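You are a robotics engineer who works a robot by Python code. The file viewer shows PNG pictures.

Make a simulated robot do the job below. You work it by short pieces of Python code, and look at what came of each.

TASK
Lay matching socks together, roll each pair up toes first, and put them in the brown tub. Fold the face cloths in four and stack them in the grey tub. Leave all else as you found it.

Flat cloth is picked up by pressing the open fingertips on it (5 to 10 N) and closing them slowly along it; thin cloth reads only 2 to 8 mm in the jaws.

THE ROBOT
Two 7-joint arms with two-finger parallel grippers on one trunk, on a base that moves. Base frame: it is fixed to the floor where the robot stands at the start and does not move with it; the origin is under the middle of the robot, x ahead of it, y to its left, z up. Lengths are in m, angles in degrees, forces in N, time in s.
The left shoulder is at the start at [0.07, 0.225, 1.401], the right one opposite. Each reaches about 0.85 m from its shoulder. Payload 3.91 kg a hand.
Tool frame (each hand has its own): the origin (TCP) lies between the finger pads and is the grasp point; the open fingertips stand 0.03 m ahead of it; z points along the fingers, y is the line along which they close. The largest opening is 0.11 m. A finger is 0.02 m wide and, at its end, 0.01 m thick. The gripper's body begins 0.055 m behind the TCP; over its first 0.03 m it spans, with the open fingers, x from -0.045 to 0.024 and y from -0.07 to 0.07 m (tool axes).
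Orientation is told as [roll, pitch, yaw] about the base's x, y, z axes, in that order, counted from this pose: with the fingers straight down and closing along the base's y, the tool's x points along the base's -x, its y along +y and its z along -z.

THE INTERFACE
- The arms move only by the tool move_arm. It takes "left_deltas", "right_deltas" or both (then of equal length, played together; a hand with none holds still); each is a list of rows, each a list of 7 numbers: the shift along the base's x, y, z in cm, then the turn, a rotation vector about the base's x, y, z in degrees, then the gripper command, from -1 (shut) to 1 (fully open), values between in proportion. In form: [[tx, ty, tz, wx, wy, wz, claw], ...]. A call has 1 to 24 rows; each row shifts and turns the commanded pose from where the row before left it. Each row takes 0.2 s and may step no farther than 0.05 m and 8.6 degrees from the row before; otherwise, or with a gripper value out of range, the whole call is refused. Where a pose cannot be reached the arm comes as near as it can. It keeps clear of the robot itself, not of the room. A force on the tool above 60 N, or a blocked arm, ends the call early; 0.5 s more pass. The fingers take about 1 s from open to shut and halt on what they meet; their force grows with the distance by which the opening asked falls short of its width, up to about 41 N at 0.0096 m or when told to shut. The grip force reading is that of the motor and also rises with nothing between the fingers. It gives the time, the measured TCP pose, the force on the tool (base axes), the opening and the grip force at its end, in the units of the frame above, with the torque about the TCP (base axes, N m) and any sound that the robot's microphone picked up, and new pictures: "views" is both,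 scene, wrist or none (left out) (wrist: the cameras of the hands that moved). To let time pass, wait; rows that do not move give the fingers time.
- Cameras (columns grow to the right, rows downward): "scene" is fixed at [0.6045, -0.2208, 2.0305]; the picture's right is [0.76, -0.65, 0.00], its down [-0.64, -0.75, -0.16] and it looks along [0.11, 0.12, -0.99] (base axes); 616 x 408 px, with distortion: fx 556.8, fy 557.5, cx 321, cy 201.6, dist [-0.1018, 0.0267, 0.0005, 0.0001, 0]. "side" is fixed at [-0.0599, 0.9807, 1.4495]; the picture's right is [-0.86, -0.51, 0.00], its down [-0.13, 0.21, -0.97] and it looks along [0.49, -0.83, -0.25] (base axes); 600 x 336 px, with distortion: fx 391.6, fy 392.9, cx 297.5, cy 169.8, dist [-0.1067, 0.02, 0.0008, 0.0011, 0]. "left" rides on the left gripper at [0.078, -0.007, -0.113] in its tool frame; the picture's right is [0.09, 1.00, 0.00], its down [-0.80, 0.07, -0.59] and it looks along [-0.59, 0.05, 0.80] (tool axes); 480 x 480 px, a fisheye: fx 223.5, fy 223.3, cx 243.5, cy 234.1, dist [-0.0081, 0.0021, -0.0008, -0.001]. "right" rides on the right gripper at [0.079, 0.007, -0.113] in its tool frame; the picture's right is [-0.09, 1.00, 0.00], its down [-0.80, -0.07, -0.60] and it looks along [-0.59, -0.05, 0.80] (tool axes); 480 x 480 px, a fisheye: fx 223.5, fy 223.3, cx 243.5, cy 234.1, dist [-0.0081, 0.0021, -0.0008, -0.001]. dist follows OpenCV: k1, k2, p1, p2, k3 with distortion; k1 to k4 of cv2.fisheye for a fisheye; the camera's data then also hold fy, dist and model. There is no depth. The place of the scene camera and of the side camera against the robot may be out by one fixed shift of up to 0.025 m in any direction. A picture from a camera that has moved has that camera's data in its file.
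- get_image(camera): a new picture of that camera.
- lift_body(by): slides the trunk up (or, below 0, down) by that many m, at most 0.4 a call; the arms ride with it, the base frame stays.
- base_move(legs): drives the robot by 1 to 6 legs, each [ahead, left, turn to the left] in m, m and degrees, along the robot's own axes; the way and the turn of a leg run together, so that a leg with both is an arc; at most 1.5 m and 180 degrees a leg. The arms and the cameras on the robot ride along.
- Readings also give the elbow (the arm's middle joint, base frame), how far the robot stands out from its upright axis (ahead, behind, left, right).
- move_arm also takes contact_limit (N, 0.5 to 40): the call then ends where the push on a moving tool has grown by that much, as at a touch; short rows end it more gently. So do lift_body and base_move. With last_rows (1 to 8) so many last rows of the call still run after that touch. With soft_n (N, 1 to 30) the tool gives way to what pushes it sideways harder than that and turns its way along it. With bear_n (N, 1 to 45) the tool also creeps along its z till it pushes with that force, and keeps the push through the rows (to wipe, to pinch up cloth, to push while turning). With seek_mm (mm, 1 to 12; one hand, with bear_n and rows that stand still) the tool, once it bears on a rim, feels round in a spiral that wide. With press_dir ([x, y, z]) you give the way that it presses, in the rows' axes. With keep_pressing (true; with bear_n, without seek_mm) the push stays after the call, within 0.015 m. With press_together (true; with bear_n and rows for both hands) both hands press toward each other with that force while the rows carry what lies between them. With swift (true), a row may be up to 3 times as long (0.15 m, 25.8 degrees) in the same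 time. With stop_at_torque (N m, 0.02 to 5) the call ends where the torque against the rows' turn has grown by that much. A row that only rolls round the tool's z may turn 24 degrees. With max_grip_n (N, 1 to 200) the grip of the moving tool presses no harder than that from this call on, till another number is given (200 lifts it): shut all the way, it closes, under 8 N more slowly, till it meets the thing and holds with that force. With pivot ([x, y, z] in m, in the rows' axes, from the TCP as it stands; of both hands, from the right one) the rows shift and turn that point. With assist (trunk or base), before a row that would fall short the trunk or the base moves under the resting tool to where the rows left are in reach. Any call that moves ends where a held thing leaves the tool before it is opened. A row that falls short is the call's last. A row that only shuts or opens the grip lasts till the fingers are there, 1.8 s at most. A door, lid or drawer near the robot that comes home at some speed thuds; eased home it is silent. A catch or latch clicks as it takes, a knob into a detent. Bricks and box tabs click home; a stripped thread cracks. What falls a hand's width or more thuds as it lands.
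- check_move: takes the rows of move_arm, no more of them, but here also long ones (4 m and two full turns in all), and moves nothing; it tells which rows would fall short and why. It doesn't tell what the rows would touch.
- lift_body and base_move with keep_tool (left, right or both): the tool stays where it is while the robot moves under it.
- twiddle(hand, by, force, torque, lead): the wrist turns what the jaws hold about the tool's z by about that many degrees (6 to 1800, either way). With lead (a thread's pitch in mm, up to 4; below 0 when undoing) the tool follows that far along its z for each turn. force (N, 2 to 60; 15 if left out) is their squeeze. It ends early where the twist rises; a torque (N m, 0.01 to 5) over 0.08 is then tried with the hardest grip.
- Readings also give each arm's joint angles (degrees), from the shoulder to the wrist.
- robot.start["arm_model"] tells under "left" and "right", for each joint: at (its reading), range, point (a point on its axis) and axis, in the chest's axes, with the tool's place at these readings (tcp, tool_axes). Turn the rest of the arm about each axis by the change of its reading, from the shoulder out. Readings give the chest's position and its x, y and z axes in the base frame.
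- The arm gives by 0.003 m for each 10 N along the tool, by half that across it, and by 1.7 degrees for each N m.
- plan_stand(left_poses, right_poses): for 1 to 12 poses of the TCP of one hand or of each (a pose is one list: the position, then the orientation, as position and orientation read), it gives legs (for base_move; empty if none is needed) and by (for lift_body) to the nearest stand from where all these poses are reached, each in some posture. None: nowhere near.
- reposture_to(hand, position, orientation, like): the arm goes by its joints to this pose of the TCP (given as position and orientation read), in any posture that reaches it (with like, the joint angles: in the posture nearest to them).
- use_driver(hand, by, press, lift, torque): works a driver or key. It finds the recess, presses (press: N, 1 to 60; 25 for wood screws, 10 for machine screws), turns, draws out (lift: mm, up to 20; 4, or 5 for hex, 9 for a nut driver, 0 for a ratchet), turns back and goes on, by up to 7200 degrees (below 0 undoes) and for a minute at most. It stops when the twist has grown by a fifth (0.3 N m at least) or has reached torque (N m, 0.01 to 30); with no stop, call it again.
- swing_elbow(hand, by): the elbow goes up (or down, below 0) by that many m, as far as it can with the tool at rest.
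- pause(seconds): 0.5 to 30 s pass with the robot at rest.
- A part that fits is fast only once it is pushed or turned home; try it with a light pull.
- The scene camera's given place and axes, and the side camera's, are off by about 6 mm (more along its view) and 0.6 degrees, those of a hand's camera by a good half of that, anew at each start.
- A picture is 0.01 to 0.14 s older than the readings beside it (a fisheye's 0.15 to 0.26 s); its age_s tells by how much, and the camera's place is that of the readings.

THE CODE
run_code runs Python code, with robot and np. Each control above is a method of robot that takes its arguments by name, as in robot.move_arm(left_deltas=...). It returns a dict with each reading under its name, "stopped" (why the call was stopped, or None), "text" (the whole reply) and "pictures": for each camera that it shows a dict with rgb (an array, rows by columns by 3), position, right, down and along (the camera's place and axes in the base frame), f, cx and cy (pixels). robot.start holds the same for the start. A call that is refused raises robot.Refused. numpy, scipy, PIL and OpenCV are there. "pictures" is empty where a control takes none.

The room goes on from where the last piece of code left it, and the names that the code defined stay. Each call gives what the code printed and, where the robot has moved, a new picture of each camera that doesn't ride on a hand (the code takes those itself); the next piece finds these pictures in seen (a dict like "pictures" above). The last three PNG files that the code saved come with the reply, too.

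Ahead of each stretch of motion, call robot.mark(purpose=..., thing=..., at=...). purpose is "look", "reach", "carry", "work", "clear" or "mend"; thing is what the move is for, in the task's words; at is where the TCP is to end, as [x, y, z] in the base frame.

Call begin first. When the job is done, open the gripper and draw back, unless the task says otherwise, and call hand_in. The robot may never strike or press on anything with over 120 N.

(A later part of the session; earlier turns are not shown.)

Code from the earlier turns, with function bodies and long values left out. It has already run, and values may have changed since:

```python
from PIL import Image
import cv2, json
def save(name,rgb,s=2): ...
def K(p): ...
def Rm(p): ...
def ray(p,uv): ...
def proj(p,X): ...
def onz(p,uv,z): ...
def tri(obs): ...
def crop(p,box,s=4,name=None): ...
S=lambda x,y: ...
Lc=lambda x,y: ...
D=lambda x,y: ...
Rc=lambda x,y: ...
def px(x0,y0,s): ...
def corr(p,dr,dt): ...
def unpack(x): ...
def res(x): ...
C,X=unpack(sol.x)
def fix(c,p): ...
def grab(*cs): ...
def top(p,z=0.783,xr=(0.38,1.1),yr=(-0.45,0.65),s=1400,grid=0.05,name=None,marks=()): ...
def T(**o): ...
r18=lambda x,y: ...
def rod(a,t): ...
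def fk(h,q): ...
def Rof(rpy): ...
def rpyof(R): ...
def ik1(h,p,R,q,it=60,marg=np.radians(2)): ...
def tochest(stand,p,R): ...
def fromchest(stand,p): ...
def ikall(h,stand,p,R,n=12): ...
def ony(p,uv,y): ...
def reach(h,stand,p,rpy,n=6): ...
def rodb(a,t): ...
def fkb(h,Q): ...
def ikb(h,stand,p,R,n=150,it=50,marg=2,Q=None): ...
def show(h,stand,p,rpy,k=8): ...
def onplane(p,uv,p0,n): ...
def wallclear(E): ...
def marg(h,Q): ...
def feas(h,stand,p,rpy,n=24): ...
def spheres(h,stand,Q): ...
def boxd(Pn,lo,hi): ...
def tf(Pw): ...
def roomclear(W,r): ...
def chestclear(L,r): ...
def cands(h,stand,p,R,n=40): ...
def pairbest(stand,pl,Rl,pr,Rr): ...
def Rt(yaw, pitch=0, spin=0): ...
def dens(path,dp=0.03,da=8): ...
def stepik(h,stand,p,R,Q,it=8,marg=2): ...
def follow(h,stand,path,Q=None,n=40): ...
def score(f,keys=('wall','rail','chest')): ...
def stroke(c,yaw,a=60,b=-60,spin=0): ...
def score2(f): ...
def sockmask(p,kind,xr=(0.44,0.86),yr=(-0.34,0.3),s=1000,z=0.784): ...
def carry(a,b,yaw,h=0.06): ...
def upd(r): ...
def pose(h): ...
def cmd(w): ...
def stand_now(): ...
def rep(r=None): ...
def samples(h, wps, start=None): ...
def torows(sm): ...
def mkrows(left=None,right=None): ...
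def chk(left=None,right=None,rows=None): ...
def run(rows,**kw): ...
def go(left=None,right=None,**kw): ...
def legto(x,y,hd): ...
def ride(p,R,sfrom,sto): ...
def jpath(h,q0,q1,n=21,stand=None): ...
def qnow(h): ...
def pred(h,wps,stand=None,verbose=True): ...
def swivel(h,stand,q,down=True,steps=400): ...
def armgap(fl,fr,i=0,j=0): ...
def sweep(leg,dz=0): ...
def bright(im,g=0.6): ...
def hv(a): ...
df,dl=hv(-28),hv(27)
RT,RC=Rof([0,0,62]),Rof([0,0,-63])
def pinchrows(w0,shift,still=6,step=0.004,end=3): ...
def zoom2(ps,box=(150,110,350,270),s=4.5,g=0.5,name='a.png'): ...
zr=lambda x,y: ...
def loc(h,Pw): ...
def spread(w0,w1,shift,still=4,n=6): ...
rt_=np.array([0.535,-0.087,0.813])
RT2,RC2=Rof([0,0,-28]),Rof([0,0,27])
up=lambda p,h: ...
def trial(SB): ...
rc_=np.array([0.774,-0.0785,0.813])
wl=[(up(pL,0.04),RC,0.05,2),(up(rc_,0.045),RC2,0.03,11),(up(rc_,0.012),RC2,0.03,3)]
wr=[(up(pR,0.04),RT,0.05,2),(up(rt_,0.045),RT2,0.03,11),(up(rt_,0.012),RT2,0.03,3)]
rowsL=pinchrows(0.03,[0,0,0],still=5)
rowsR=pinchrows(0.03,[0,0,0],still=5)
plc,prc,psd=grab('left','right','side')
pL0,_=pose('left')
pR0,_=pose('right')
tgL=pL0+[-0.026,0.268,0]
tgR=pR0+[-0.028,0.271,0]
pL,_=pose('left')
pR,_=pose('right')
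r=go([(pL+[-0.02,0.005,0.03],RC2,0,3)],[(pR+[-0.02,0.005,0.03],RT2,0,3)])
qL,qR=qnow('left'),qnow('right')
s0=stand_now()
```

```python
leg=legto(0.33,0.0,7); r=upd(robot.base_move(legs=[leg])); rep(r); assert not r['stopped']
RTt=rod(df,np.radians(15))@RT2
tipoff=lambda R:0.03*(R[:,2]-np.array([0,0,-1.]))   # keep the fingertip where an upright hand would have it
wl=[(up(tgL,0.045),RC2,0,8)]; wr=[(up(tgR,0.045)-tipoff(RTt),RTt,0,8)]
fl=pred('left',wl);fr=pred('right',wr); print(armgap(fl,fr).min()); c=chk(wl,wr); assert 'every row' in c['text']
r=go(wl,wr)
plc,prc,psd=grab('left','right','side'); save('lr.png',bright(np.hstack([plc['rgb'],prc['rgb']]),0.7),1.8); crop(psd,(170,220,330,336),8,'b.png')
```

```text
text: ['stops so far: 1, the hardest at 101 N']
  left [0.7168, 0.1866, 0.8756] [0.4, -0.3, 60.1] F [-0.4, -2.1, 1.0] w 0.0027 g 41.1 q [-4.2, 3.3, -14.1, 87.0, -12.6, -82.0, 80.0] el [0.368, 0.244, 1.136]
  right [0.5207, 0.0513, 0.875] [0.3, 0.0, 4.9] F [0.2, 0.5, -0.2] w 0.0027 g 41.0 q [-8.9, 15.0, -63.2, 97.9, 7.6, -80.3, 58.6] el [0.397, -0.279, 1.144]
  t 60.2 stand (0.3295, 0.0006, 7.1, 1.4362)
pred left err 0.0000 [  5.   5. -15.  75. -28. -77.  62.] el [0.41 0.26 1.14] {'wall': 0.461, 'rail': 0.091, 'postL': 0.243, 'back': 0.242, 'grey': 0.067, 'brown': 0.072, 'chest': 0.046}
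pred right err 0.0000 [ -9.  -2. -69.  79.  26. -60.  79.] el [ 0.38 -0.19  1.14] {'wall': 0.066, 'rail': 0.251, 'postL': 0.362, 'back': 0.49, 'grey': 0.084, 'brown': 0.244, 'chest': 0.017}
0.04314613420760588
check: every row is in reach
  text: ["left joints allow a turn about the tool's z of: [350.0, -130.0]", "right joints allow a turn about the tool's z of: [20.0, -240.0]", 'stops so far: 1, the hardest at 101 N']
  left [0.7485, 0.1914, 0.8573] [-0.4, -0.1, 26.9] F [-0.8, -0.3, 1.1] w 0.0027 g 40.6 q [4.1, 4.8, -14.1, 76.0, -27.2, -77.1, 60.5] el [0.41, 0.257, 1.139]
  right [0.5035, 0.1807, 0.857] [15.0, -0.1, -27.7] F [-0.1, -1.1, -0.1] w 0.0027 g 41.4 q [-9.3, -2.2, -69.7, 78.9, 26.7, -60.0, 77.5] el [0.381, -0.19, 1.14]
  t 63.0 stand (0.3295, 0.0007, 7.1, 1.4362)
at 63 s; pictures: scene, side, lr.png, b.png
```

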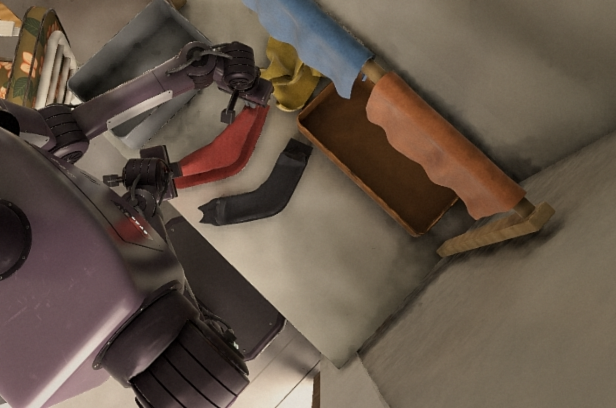

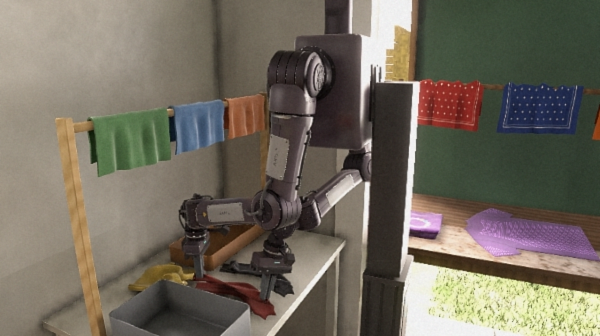

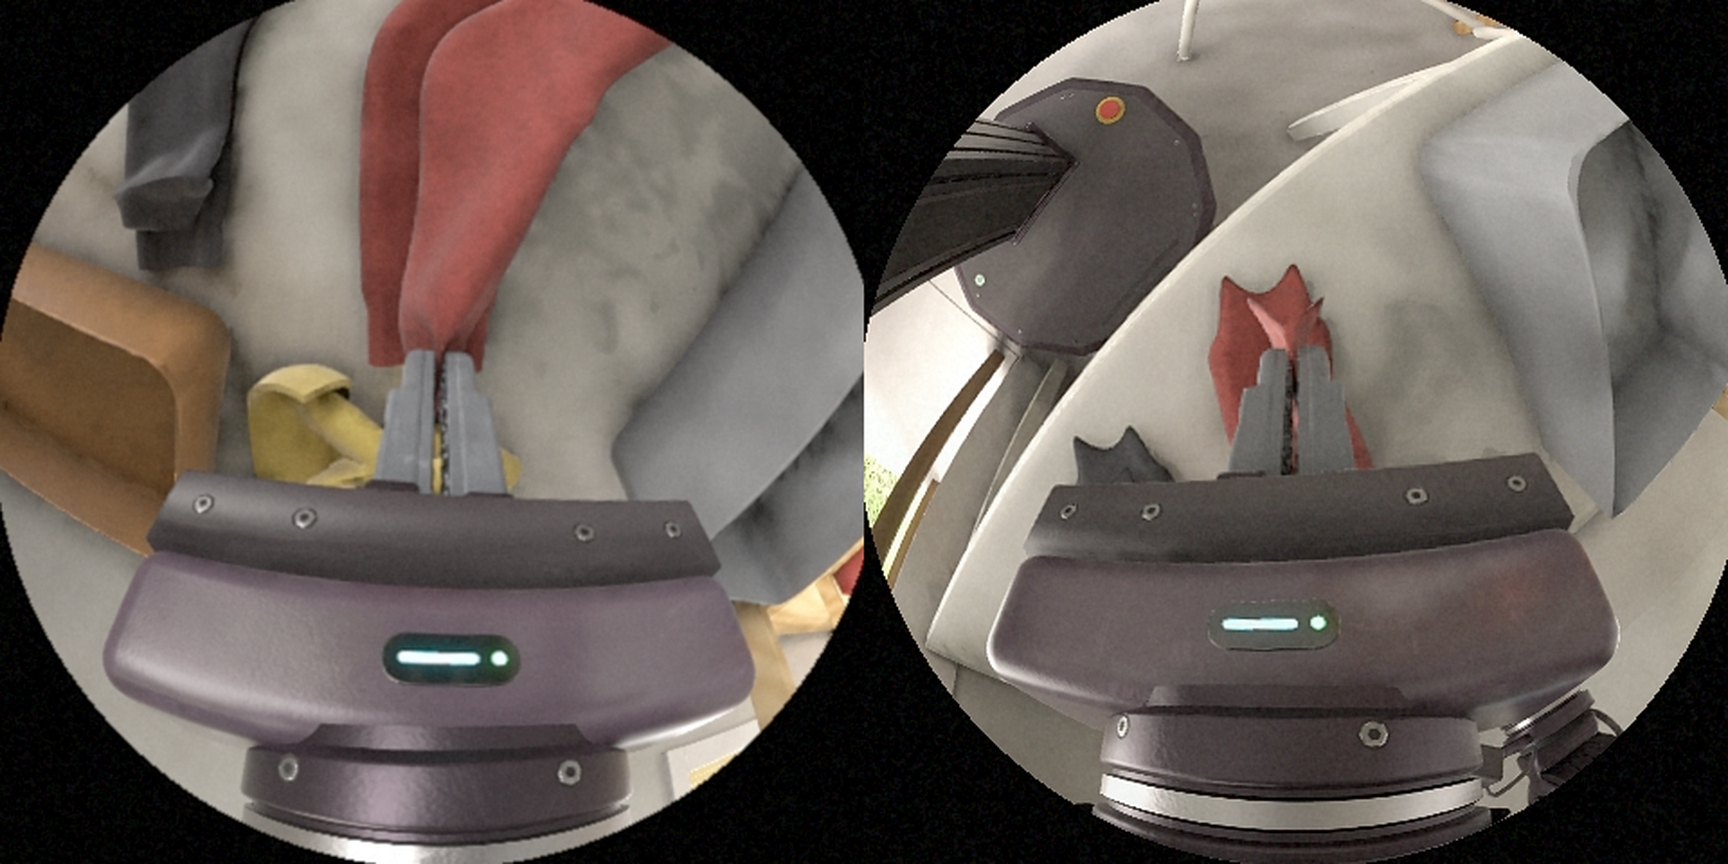

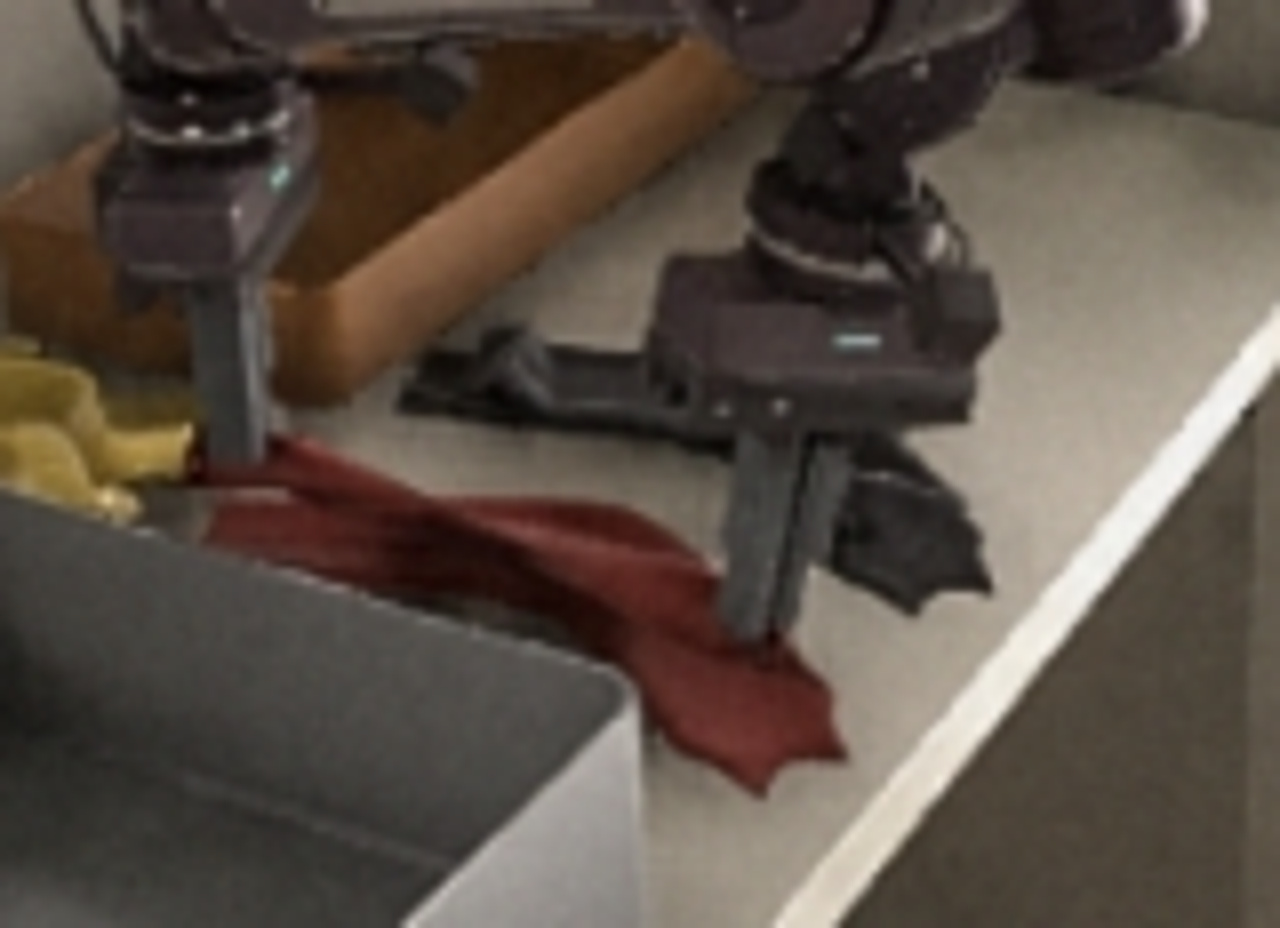

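```python
o=tipoff(RTt)
wl=[(tgL+[0,-0.022,0.055],RC2,0,3),(tgL+[0,-0.018,0.03],RC2,0,3),(tgL+[0,0,0.007],RC2,0,4),(None,None,0.03,2),(None,None,0.03,1),(tgL+[-0.005,0,0.05],RC2,0.04,3)]
wr=[(tgR+[0,-0.022,0.055]-o,RTt,0,3),(tgR+[0,-0.018,0.03]-o,RTt,0,3),(tgR+[0,0,0.010]-o,RTt,0,4),(None,None,0.03,2),(None,None,0.03,1),(tgR+[0,-0.01,0.055]-o,RTt,0.04,3)]
c=chk(wl,wr); assert 'every row' in c['text']
r=go(wl,wr)
plc,prc,psd=grab('left','right','side'); save('lr.png',bright(np.hstack([plc['rgb'],prc['rgb']]),0.7),1.8); crop(psd,(170,220,330,336),8,'b.png')
```

```text
check: every row is in reach
  text: ["left joints allow a turn about the tool's z of: [350.0, -140.0]", "right joints allow a turn about the tool's z of: [30.0, -260.0]", 'stops so far: 1, the hardest at 101 N']
  left [0.7433, 0.1886, 0.8627] [0.2, -0.2, 27.1] F [-0.2, -0.8, 1.6] w 0.0398 g 0.1 q [2.9, 4.8, -14.5, 78.3, -26.4, -78.6, 60.4] el [0.404, 0.256, 1.138]
  right [0.5046, 0.1689, 0.8661] [14.9, 0.0, -28.1] F [-0.9, -0.2, -0.9] w 0.0398 g 0.1 q [-10.0, 0.1, -69.7, 83.0, 27.8, -61.7, 76.7] el [0.379, -0.202, 1.139]
  t 67.5 stand (0.3295, 0.0007, 7.1, 1.4358)
at 67 s; pictures: scene, side, lr.png, b.png
```

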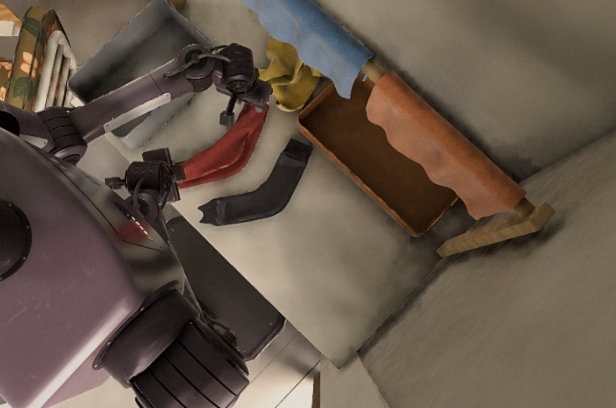

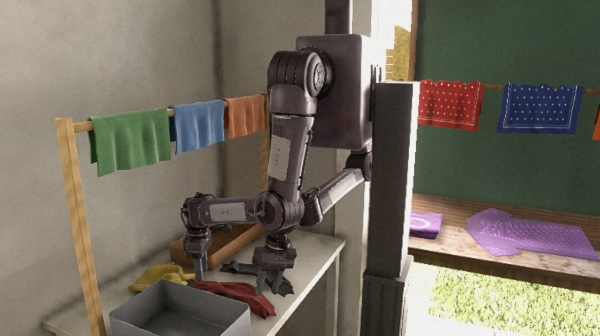

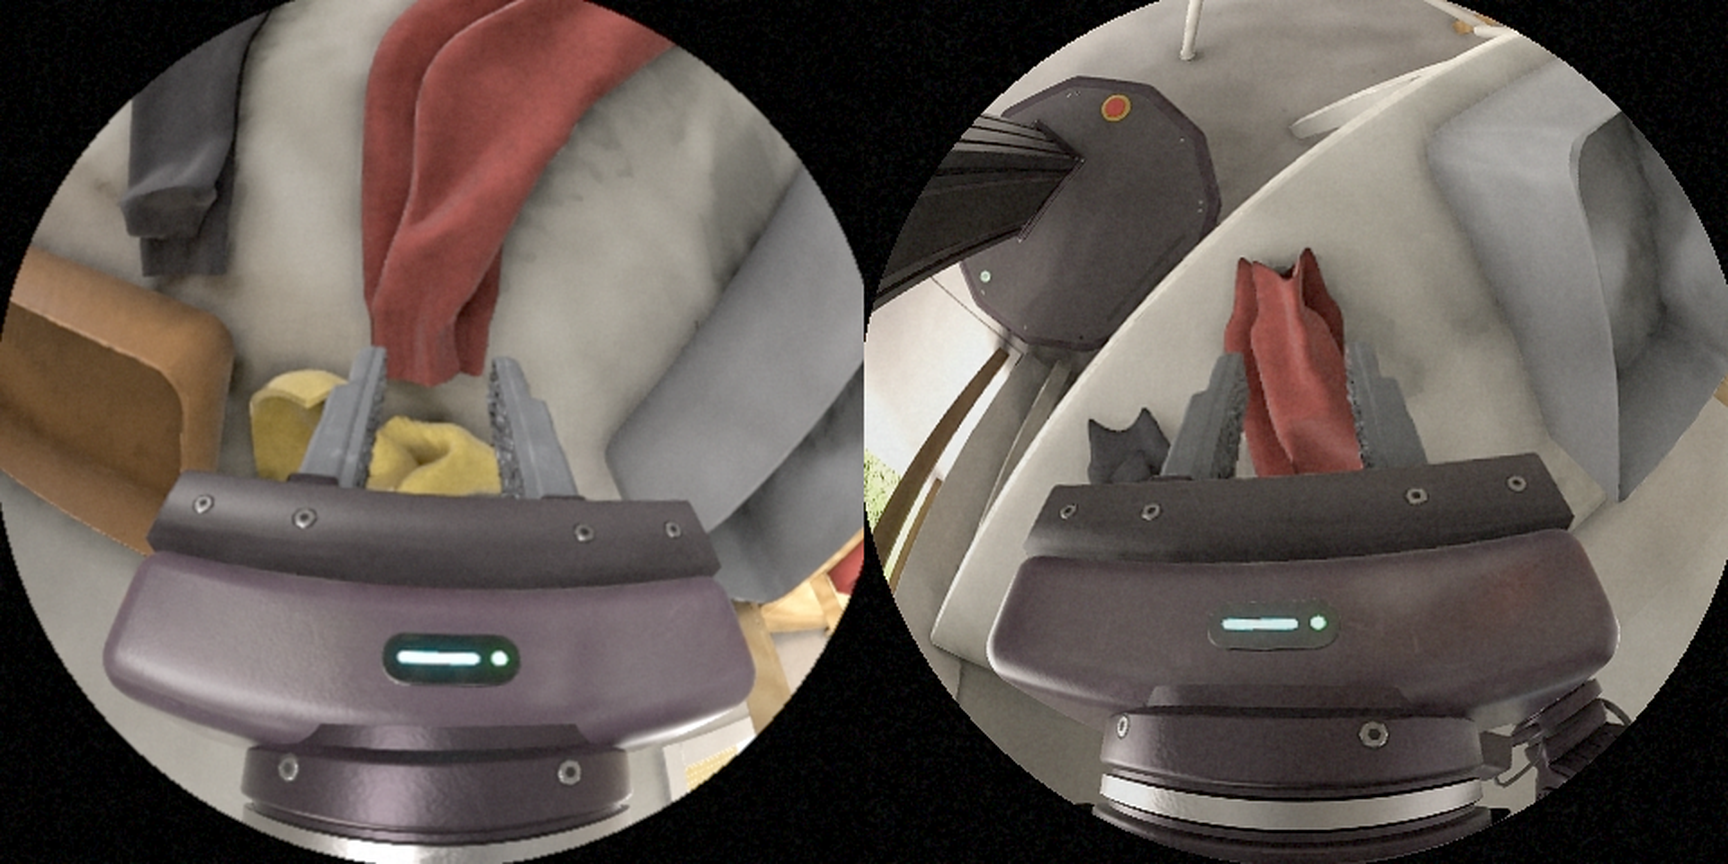

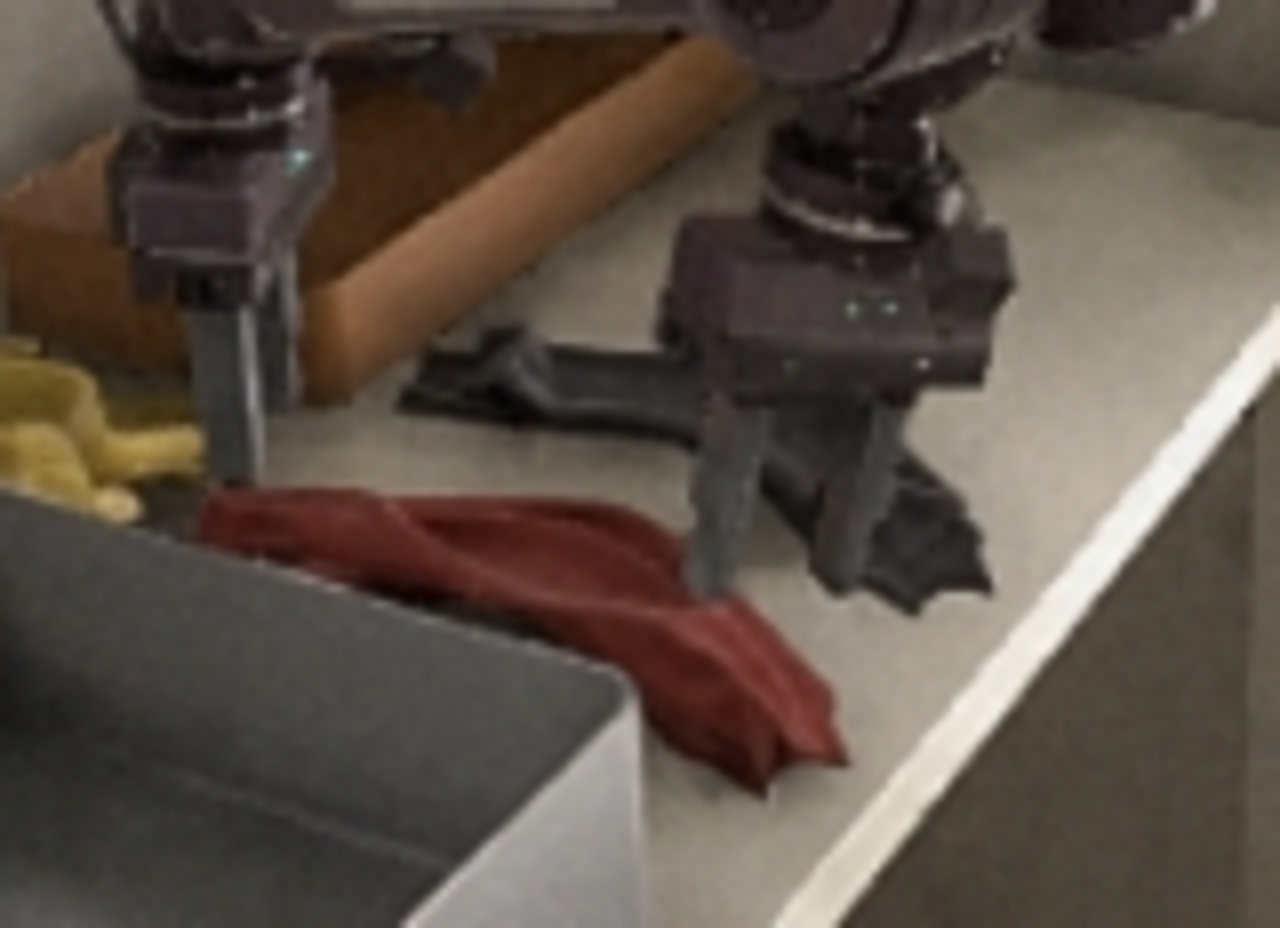

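```python
psc,=grab('scene')
kw=dict(z=0.787,xr=(0.44,0.82),yr=(-0.06,0.28),s=2000,grid=0.02)
Image.fromarray(bright(np.hstack([top(prc,**kw),top(psc,**kw)]),0.7)).save('a.png')
def qp(Q,yaw,th,d=0.02):
    R=Rt(yaw,th); return np.array(Q,float)-d*R[:,2],R
h0=np.array([0.4765,0.201,0]); Q1=h0+0.029*df+[0,0,0.799]
Rpark=rod([1.,0,0],np.radians(40))@Rof([0,0,90])
print(Rpark.round(2))
wr=[([0.52,0.05,0.89],rod([1.,0,0],np.radians(25))@Rof([0,0,20]),0.04,7),([0.57,-0.07,0.89],Rpark,0.04,9)]
wl=[([0.70,0.20,0.89],Rt(10,10),0.04,4),(*qp(up(Q1,0.06)+[0.04,0,0],-12,40),0.04,7),(*qp(up(Q1,0.02),-20,62),0.04,5)]
fl=pred('left',wl);fr=pred('right',wr); print(armgap(fl,fr).round(2)); c=chk(wl,wr)
for b in(-50,-58):
    f=follow('left',stand_now(),[qp(Q1,-20,62),qp(Q1+0.02*df+[0,0,0.025],-20,10),qp(Q1+0.065*df+[0,0,0.012],-20,b)],Q=fl['Q'][-1]); print(b,f['err'],np.degrees(f['Q'][-1]).round(),{k:float(round(v[0],3)) for k,v in f['rc'].items()})
```

```text
[[-0.   -1.    0.  ]
 [-0.77  0.    0.64]
 [-0.64  0.   -0.77]]
pred left err 0.0000 [-25.  40. -67.  79.  48.  19.  34.] el [0.25 0.4  1.21] {'wall': 0.476, 'rail': 0.094, 'postL': 0.245, 'back': 0.247, 'grey': 0.006, 'brown': 0.077, 'chest': 0.051}
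pred right err 0.0000 [ -7.  54. -52. 106. -28. -10.   9.] el [ 0.44 -0.45  1.25] {'wall': -0.061, 'rail': 0.225, 'postL': 0.37, 'back': 0.436, 'grey': 0.097, 'brown': 0.192, 'chest': 0.024}
[0.04 0.06 0.06 0.05 0.05 0.04 0.06 0.06 0.06 0.06 0.08 0.1  0.13 0.16 0.19 0.22 0.24]
check: every row is in reach
-50 [0.] [[  14.   -9.   -8.   37.  -56. -111.   48.]] {'wall': 0.42, 'rail': 0.184, 'postL': 0.29, 'back': 0.305, 'grey': 0.007, 'brown': 0.082, 'chest': 0.003}
-58 [0.] [[  24.  -10.  -13.   18.  -43. -107.   39.]] {'wall': 0.412, 'rail': 0.162, 'postL': 0.29, 'back': 0.289, 'grey': 0.007, 'brown': 0.054, 'chest': 0.004}
at 67 s; pictures: scene, side, a.png
```

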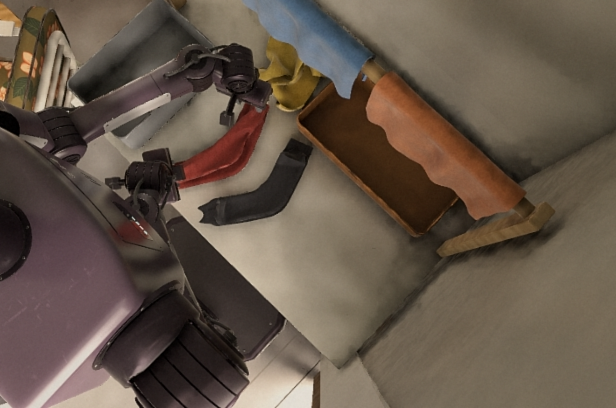

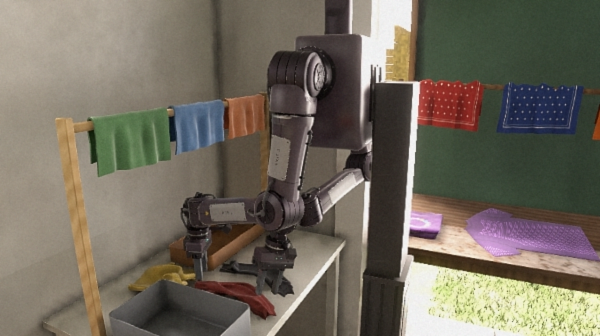

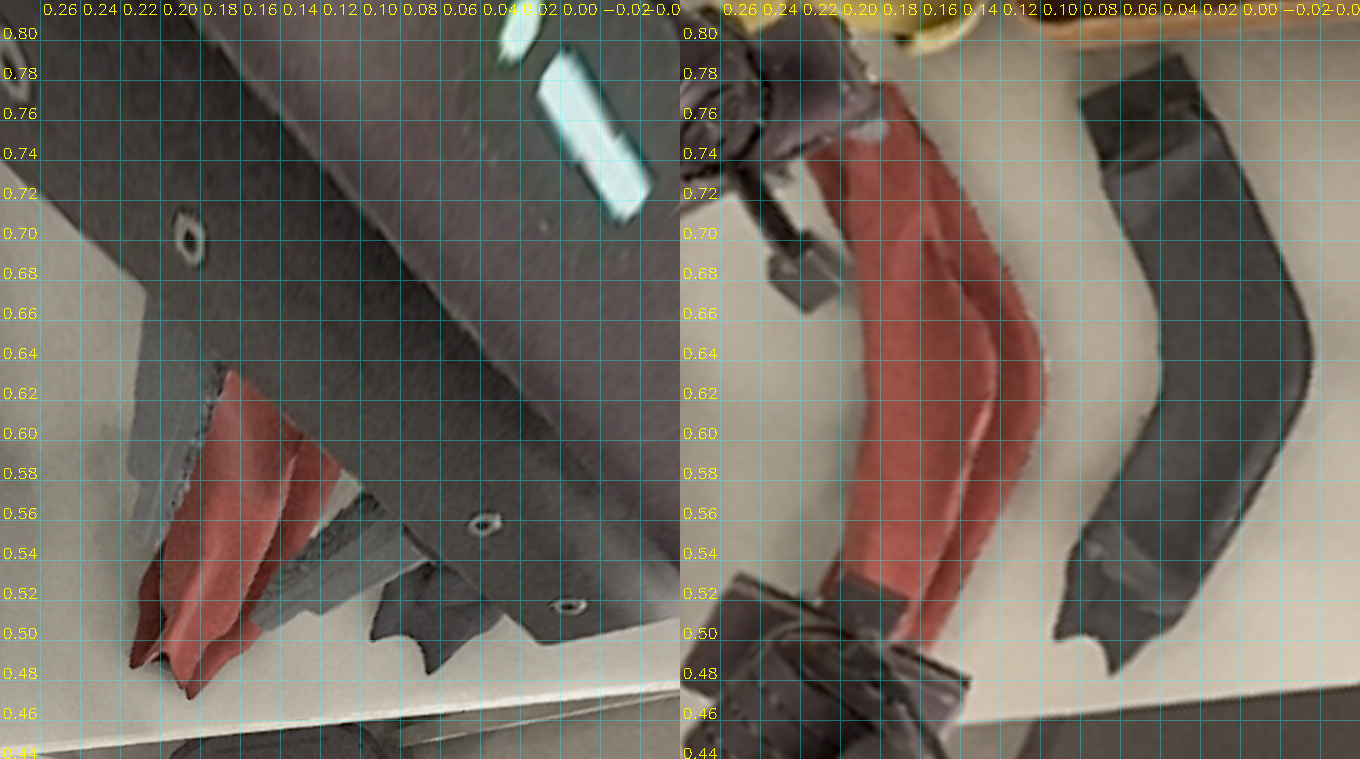

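```python
for P_,R_ in(([0.60,-0.08,0.89],Rt(0,0)),([0.62,-0.08,0.88],Rt(20,15)),([0.60,-0.06,0.88],Rt(10,10))):
    wr=[([0.53,0.07,0.88],rod(df,np.radians(8))@Rof([0,0,-15]),0.04,4),(P_,R_,0.04,6)]
    fr=pred('right',wr)
wl=[([0.70,0.19,0.89],Rt(12,8),0.04,4),(*qp(up(Q1,0.07)+[0.05,-0.01,0],-8,38),0.04,7),(*qp(up(Q1,0.02),-17,62),0.04,5)]
fl=pred('left',wl); print(roomclear(fl['W'][:,0],fl['r'])['grey'].round(3)); print(armgap(fl,pred('right',wr+[(None,None,None,6)])).round(2))
```

```text
pred right err 0.0000 [-26.  15. -26. 109.  -8. -79.  45.] el [ 0.33 -0.3   1.17] {'wall': 0.067, 'rail': 0.187, 'postL': 0.37, 'back': 0.428, 'grey': 0.097, 'brown': 0.191, 'chest': 0.024}
pred right err 0.0000 [-14.  37. -47. 109.  -5. -61.  49.] el [ 0.4  -0.39  1.19] {'wall': -0.021, 'rail': 0.219, 'postL': 0.37, 'back': 0.423, 'grey': 0.097, 'brown': 0.176, 'chest': 0.024}
pred right err 0.0000 [-16.  30. -47. 108.  -0. -69.  51.] el [ 0.39 -0.36  1.18] {'wall': 0.005, 'rail': 0.22, 'postL': 0.37, 'back': 0.441, 'grey': 0.097, 'brown': 0.191, 'chest': 0.024}
pred left err 0.0000 [-21.  40. -75.  77.  55.  14.  39.] el [0.27 0.4  1.21] {'wall': 0.476, 'rail': 0.093, 'postL': 0.247, 'back': 0.247, 'grey': 0.012, 'brown': 0.077, 'chest': 0.051}
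[0.07  0.073 0.077 0.08  0.084 0.082 0.079 0.076 0.073 0.069 0.065 0.061 0.046 0.031 0.018 0.012 0.013]
pred right err 0.0000 [-16.  30. -47. 108.  -0. -69.  51.] el [ 0.39 -0.36  1.18] {'wall': 0.005, 'rail': 0.22, 'postL': 0.37, 'back': 0.441, 'grey': 0.097, 'brown': 0.191, 'chest': 0.024}
[0.04 0.06 0.05 0.04 0.04 0.04 0.04 0.04 0.05 0.07 0.1  0.11 0.13 0.14 0.16 0.18 0.2 ]
at 67 s; pictures: none, as the robot has not moved
```

```python
print('chair back',[onz(psc,[(70,78),(52,205),(25,185)],z).round(2).tolist() for z in(0.6,0.85)])
wr=[([0.53,0.07,0.875],rod(df,np.radians(8))@Rof([0,0,-20]),0.04,4),([0.60,-0.06,0.87],Rt(-8,-3),0.04,6)]
fr=pred('right',wr+[(None,None,None,6)]); print(armgap(fl,fr).round(2))
c=chk(wl,wr); assert 'every row' in c['text'] and fr['rc']['wall'][0]>0.05
robot.mark(purpose='reach',thing='toes of the red pair',at=[float(v) for v in qp(Q1,-17,62)[0]])
r=go(wl,wr)
def look(name='lr.png',g=0.7):
    global plc,prc,psd,psc
    plc,prc,psd,psc=grab('left','right','side','scene'); save(name,bright(np.hstack([plc['rgb'],prc['rgb']]),g),1.8)
look(); crop(psd,(170,220,330,336),8,'b.png')
```

```text
chair back [[[0.43, 0.67, 0.6], [0.19, 0.4, 0.6], [0.16, 0.5, 0.6]], [[0.46, 0.51, 0.85], [0.26, 0.29, 0.85], [0.23, 0.37, 0.85]]]
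pred right err 0.0000 [-23.  11. -27. 103.  -6. -80.  50.] el [ 0.34 -0.27  1.16] {'wall': 0.079, 'rail': 0.187, 'postL': 0.37, 'back': 0.416, 'grey': 0.097, 'brown': 0.171, 'chest': 0.024}
[0.04 0.06 0.05 0.04 0.04 0.04 0.04 0.03 0.05 0.08 0.11 0.13 0.15 0.16 0.18 0.19 0.21]
check: every row is in reach
  text: ["left joints allow a turn about the tool's z of: [230.0, -200.0]", "right joints allow a turn about the tool's z of: [140.0, -360.0]", 'stops so far: 1, the hardest at 101 N']
  left [0.4861, 0.1924, 0.828] [-0.3, -61.5, -16.4] F [-0.1, -0.6, 2.5] w 0.0398 g 0.0 q [-20.8, 39.8, -75.9, 77.2, 55.7, 13.4, 39.4] el [0.27, 0.398, 1.207]
  right [0.5995, -0.0601, 0.87] [0.1, 3.2, -8.2] F [-1.1, 0.5, -0.1] w 0.0398 g 0.0 q [-23.0, 10.8, -27.0, 102.9, -5.3, -79.7, 49.2] el [0.333, -0.274, 1.156]
  t 71.8 stand (0.3295, 0.0007, 7.1, 1.4358)
at 72 s; pictures: scene, side, lr.png, b.png
```

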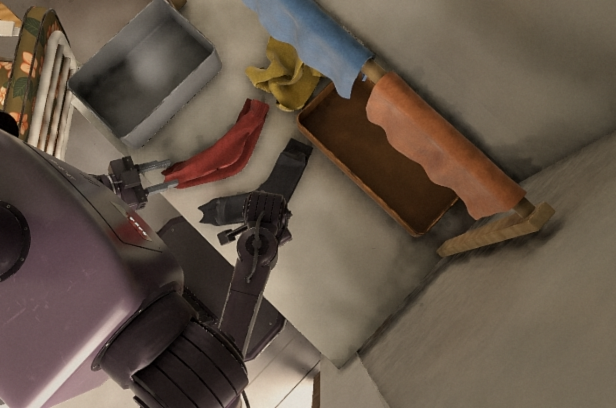

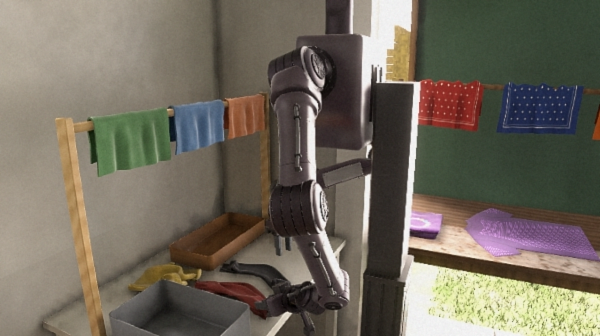

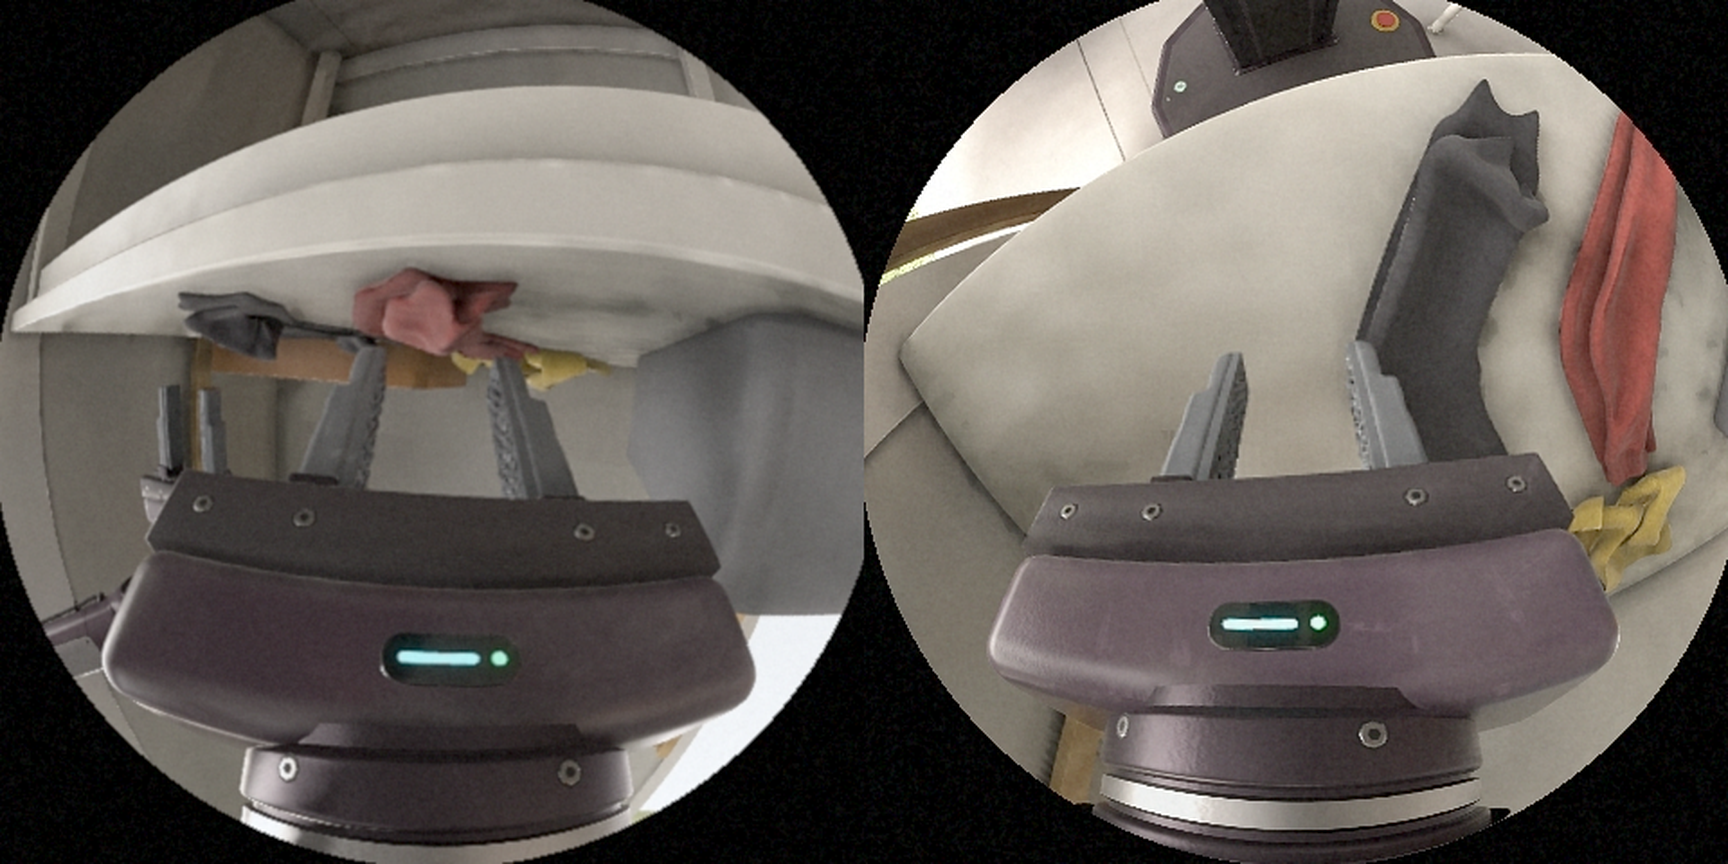

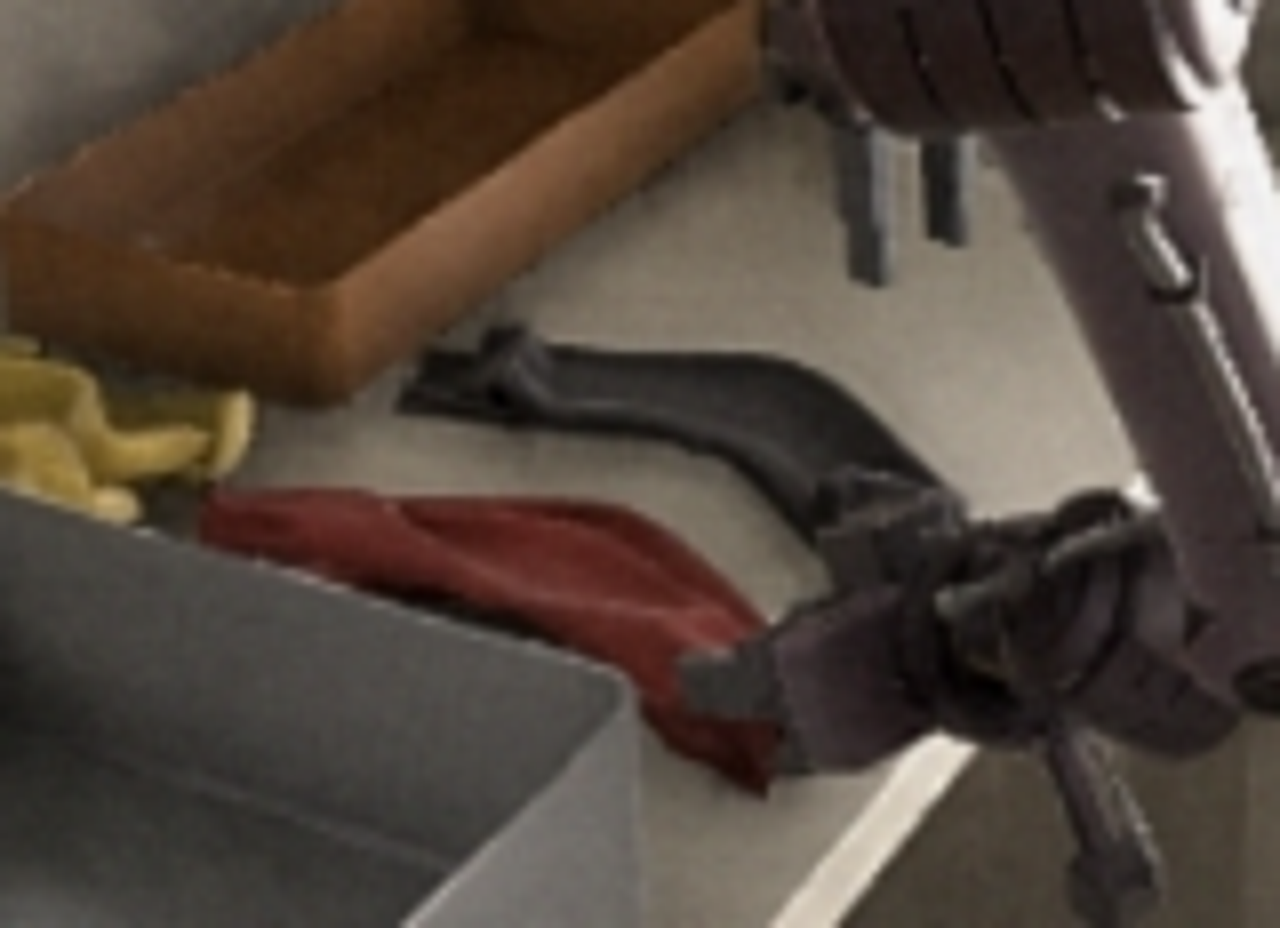

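```python
a=crop(C['left'],(270,0,470,200),4); b=crop(C['right'],(320,10,480,210),4)
Image.fromarray(np.hstack([a,b])).save('a.png'); crop(C['scene'],(0,50,160,260),4,'b.png'); zoom2([plc],(150,120,340,240),7,0.8,'c.png')
```

```text
at 72 s; pictures: a.png, b.png, c.png
```

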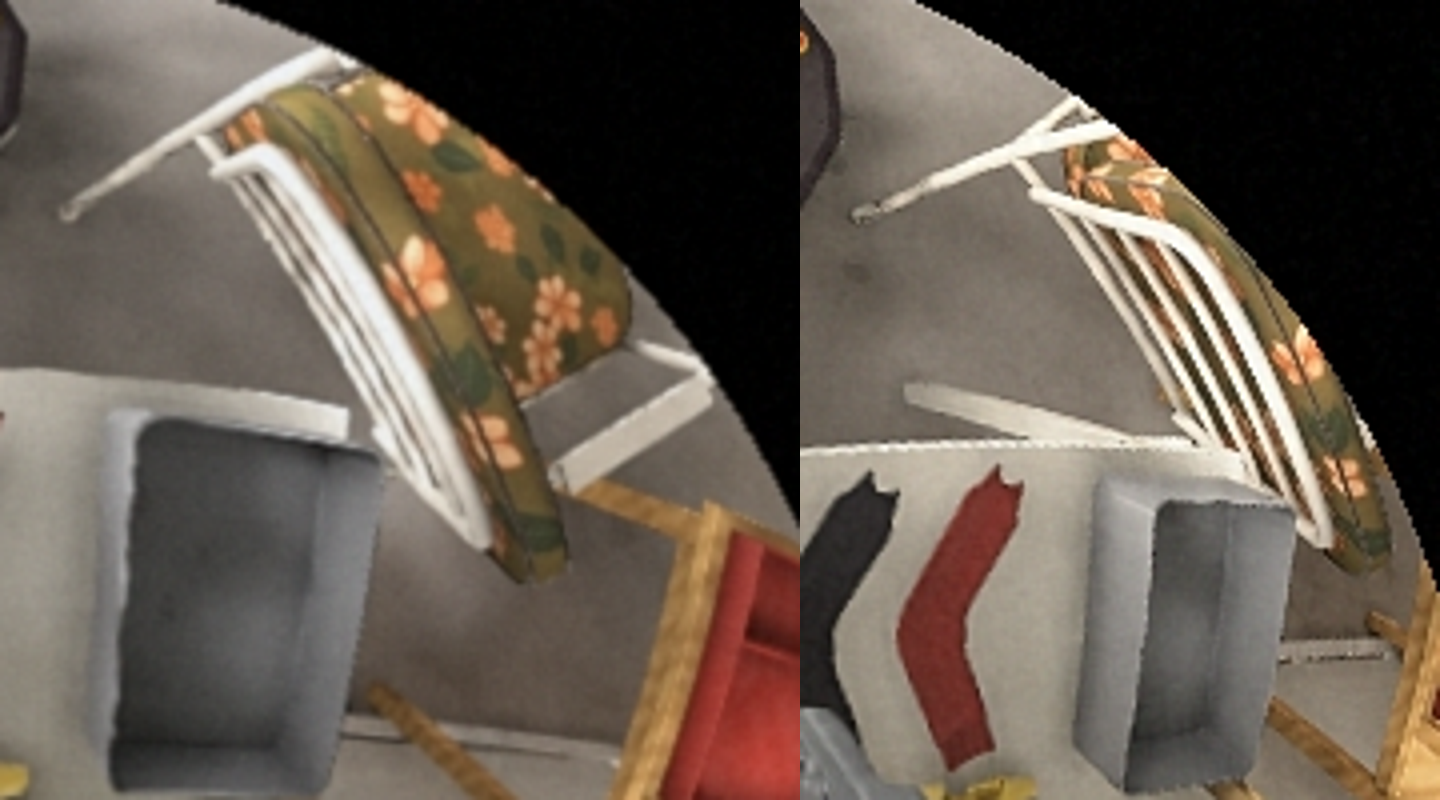

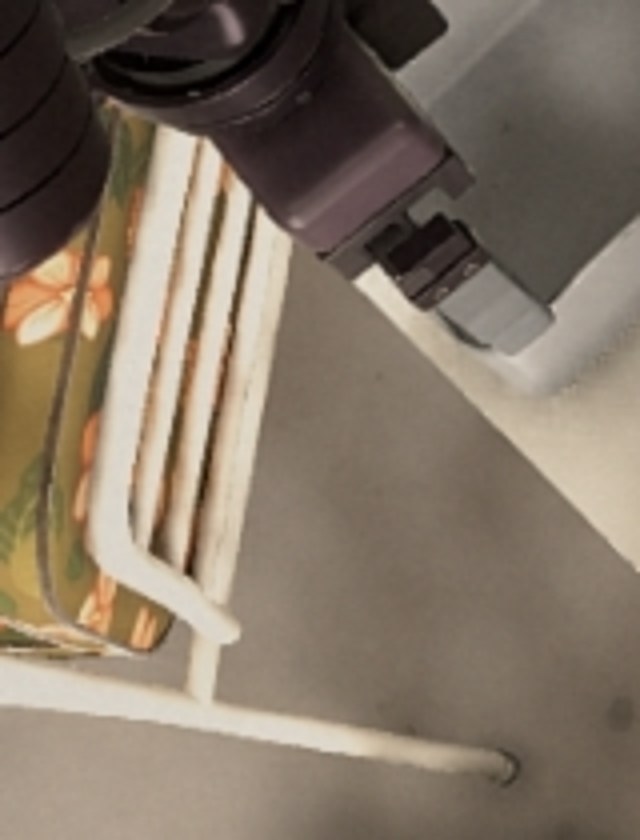

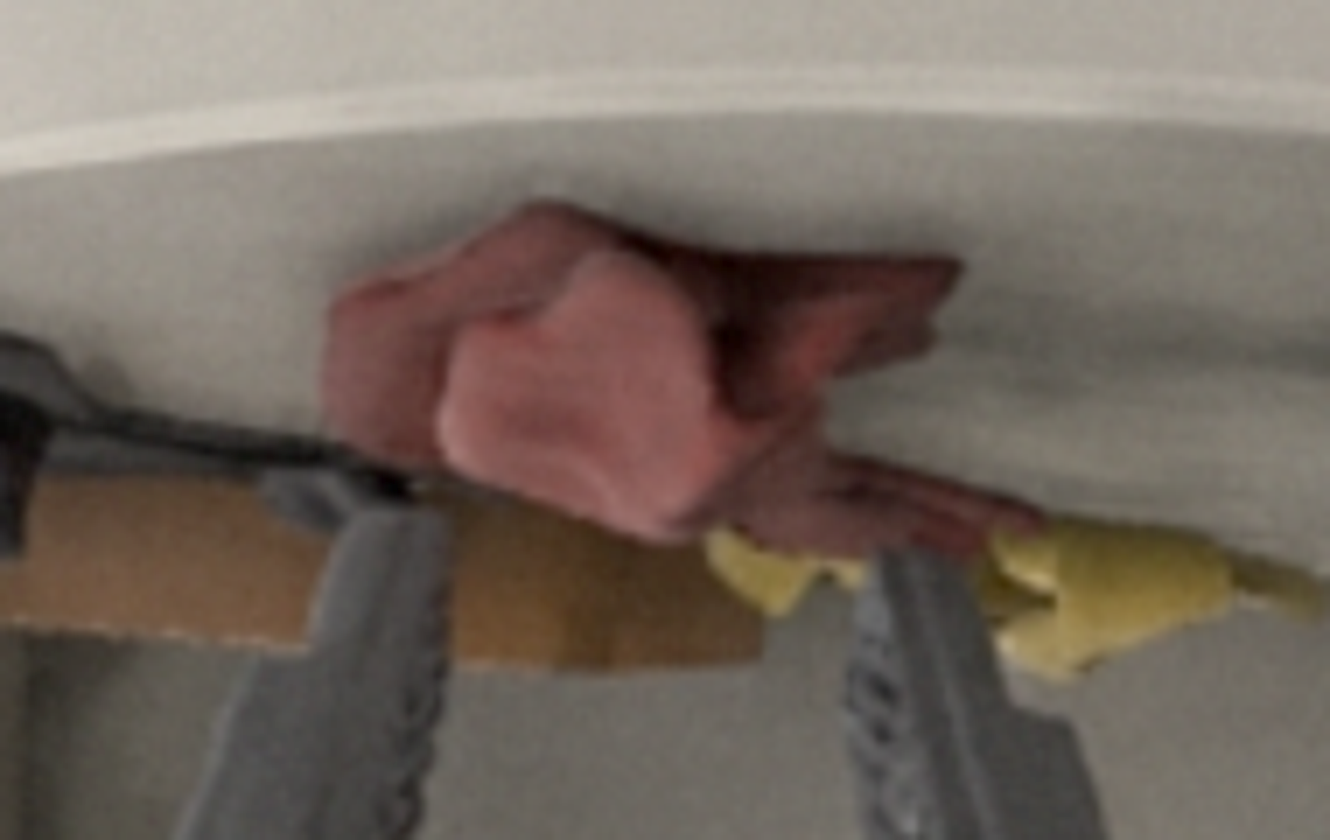

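```python
cl=px(270,0,4); cr=lambda x,y:px(320,10,4)(x-800,y); cs=px(0,50,4)
print('chair top near',T(left=cl(268,155),right=cr(1180,238),scene=cs(110,550)))
print('chair back low near',T(left=cl(215,172),right=cr(1035,195),scene=cs(235,635)))
print('chair top far',T(left=cl(483,535),right=cr(1325,535)))
def draw(p,pts,box,s,name=None,g=0.7):
    im=bright(np.asarray(crop(p,box,s)),g).copy()
    for uv in proj(p,pts): cv2.circle(im,(int((uv[0]+.5-box[0])*s),int((uv[1]+.5-box[1])*s)),4,(0,255,0),-1)
    if name: Image.fromarray(im).save(name)
    return im
def corners(p,R,w):
    return np.array([p+R@np.array([sx*0.01,sy*(w/2+t),0.03]) for sx in(1,-1) for sy in(1,-1) for t in(0,0.01)])
pq,Rq=qp(np.r_[Q1[:2],0.796],-17,62)
print(corners(pq,Rq,0.04))
draw(plc,corners(pq,Rq,0.04),(150,120,340,240),7,'a.png')
```

```text
chair top near (array([0.2117, 0.404 , 0.7687]), [array([0.1, 0.2]), array([ 0.2, -0.1]), array([0.4, 0.3])])
chair back low near (array([0.1298, 0.4831, 0.3755]), [array([-0.4,  0.7]), array([ 0.1, -0.2]), array([-0.8,  0.3])])
chair top far (array([0.4893, 0.6833, 0.7686]), [array([ 0.1, -0.1]), array([-0.1,  0.1])])
[[0.5119 0.2053 0.7825]
 [0.5148 0.2149 0.7825]
 [0.5002 0.1671 0.7825]
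 [0.4973 0.1575 0.7825]
 [0.5209 0.2026 0.8001]
 [0.5238 0.2121 0.8001]
 [0.5092 0.1643 0.8001]
 [0.5063 0.1547 0.8001]]
at 72 s; pictures: a.png
```

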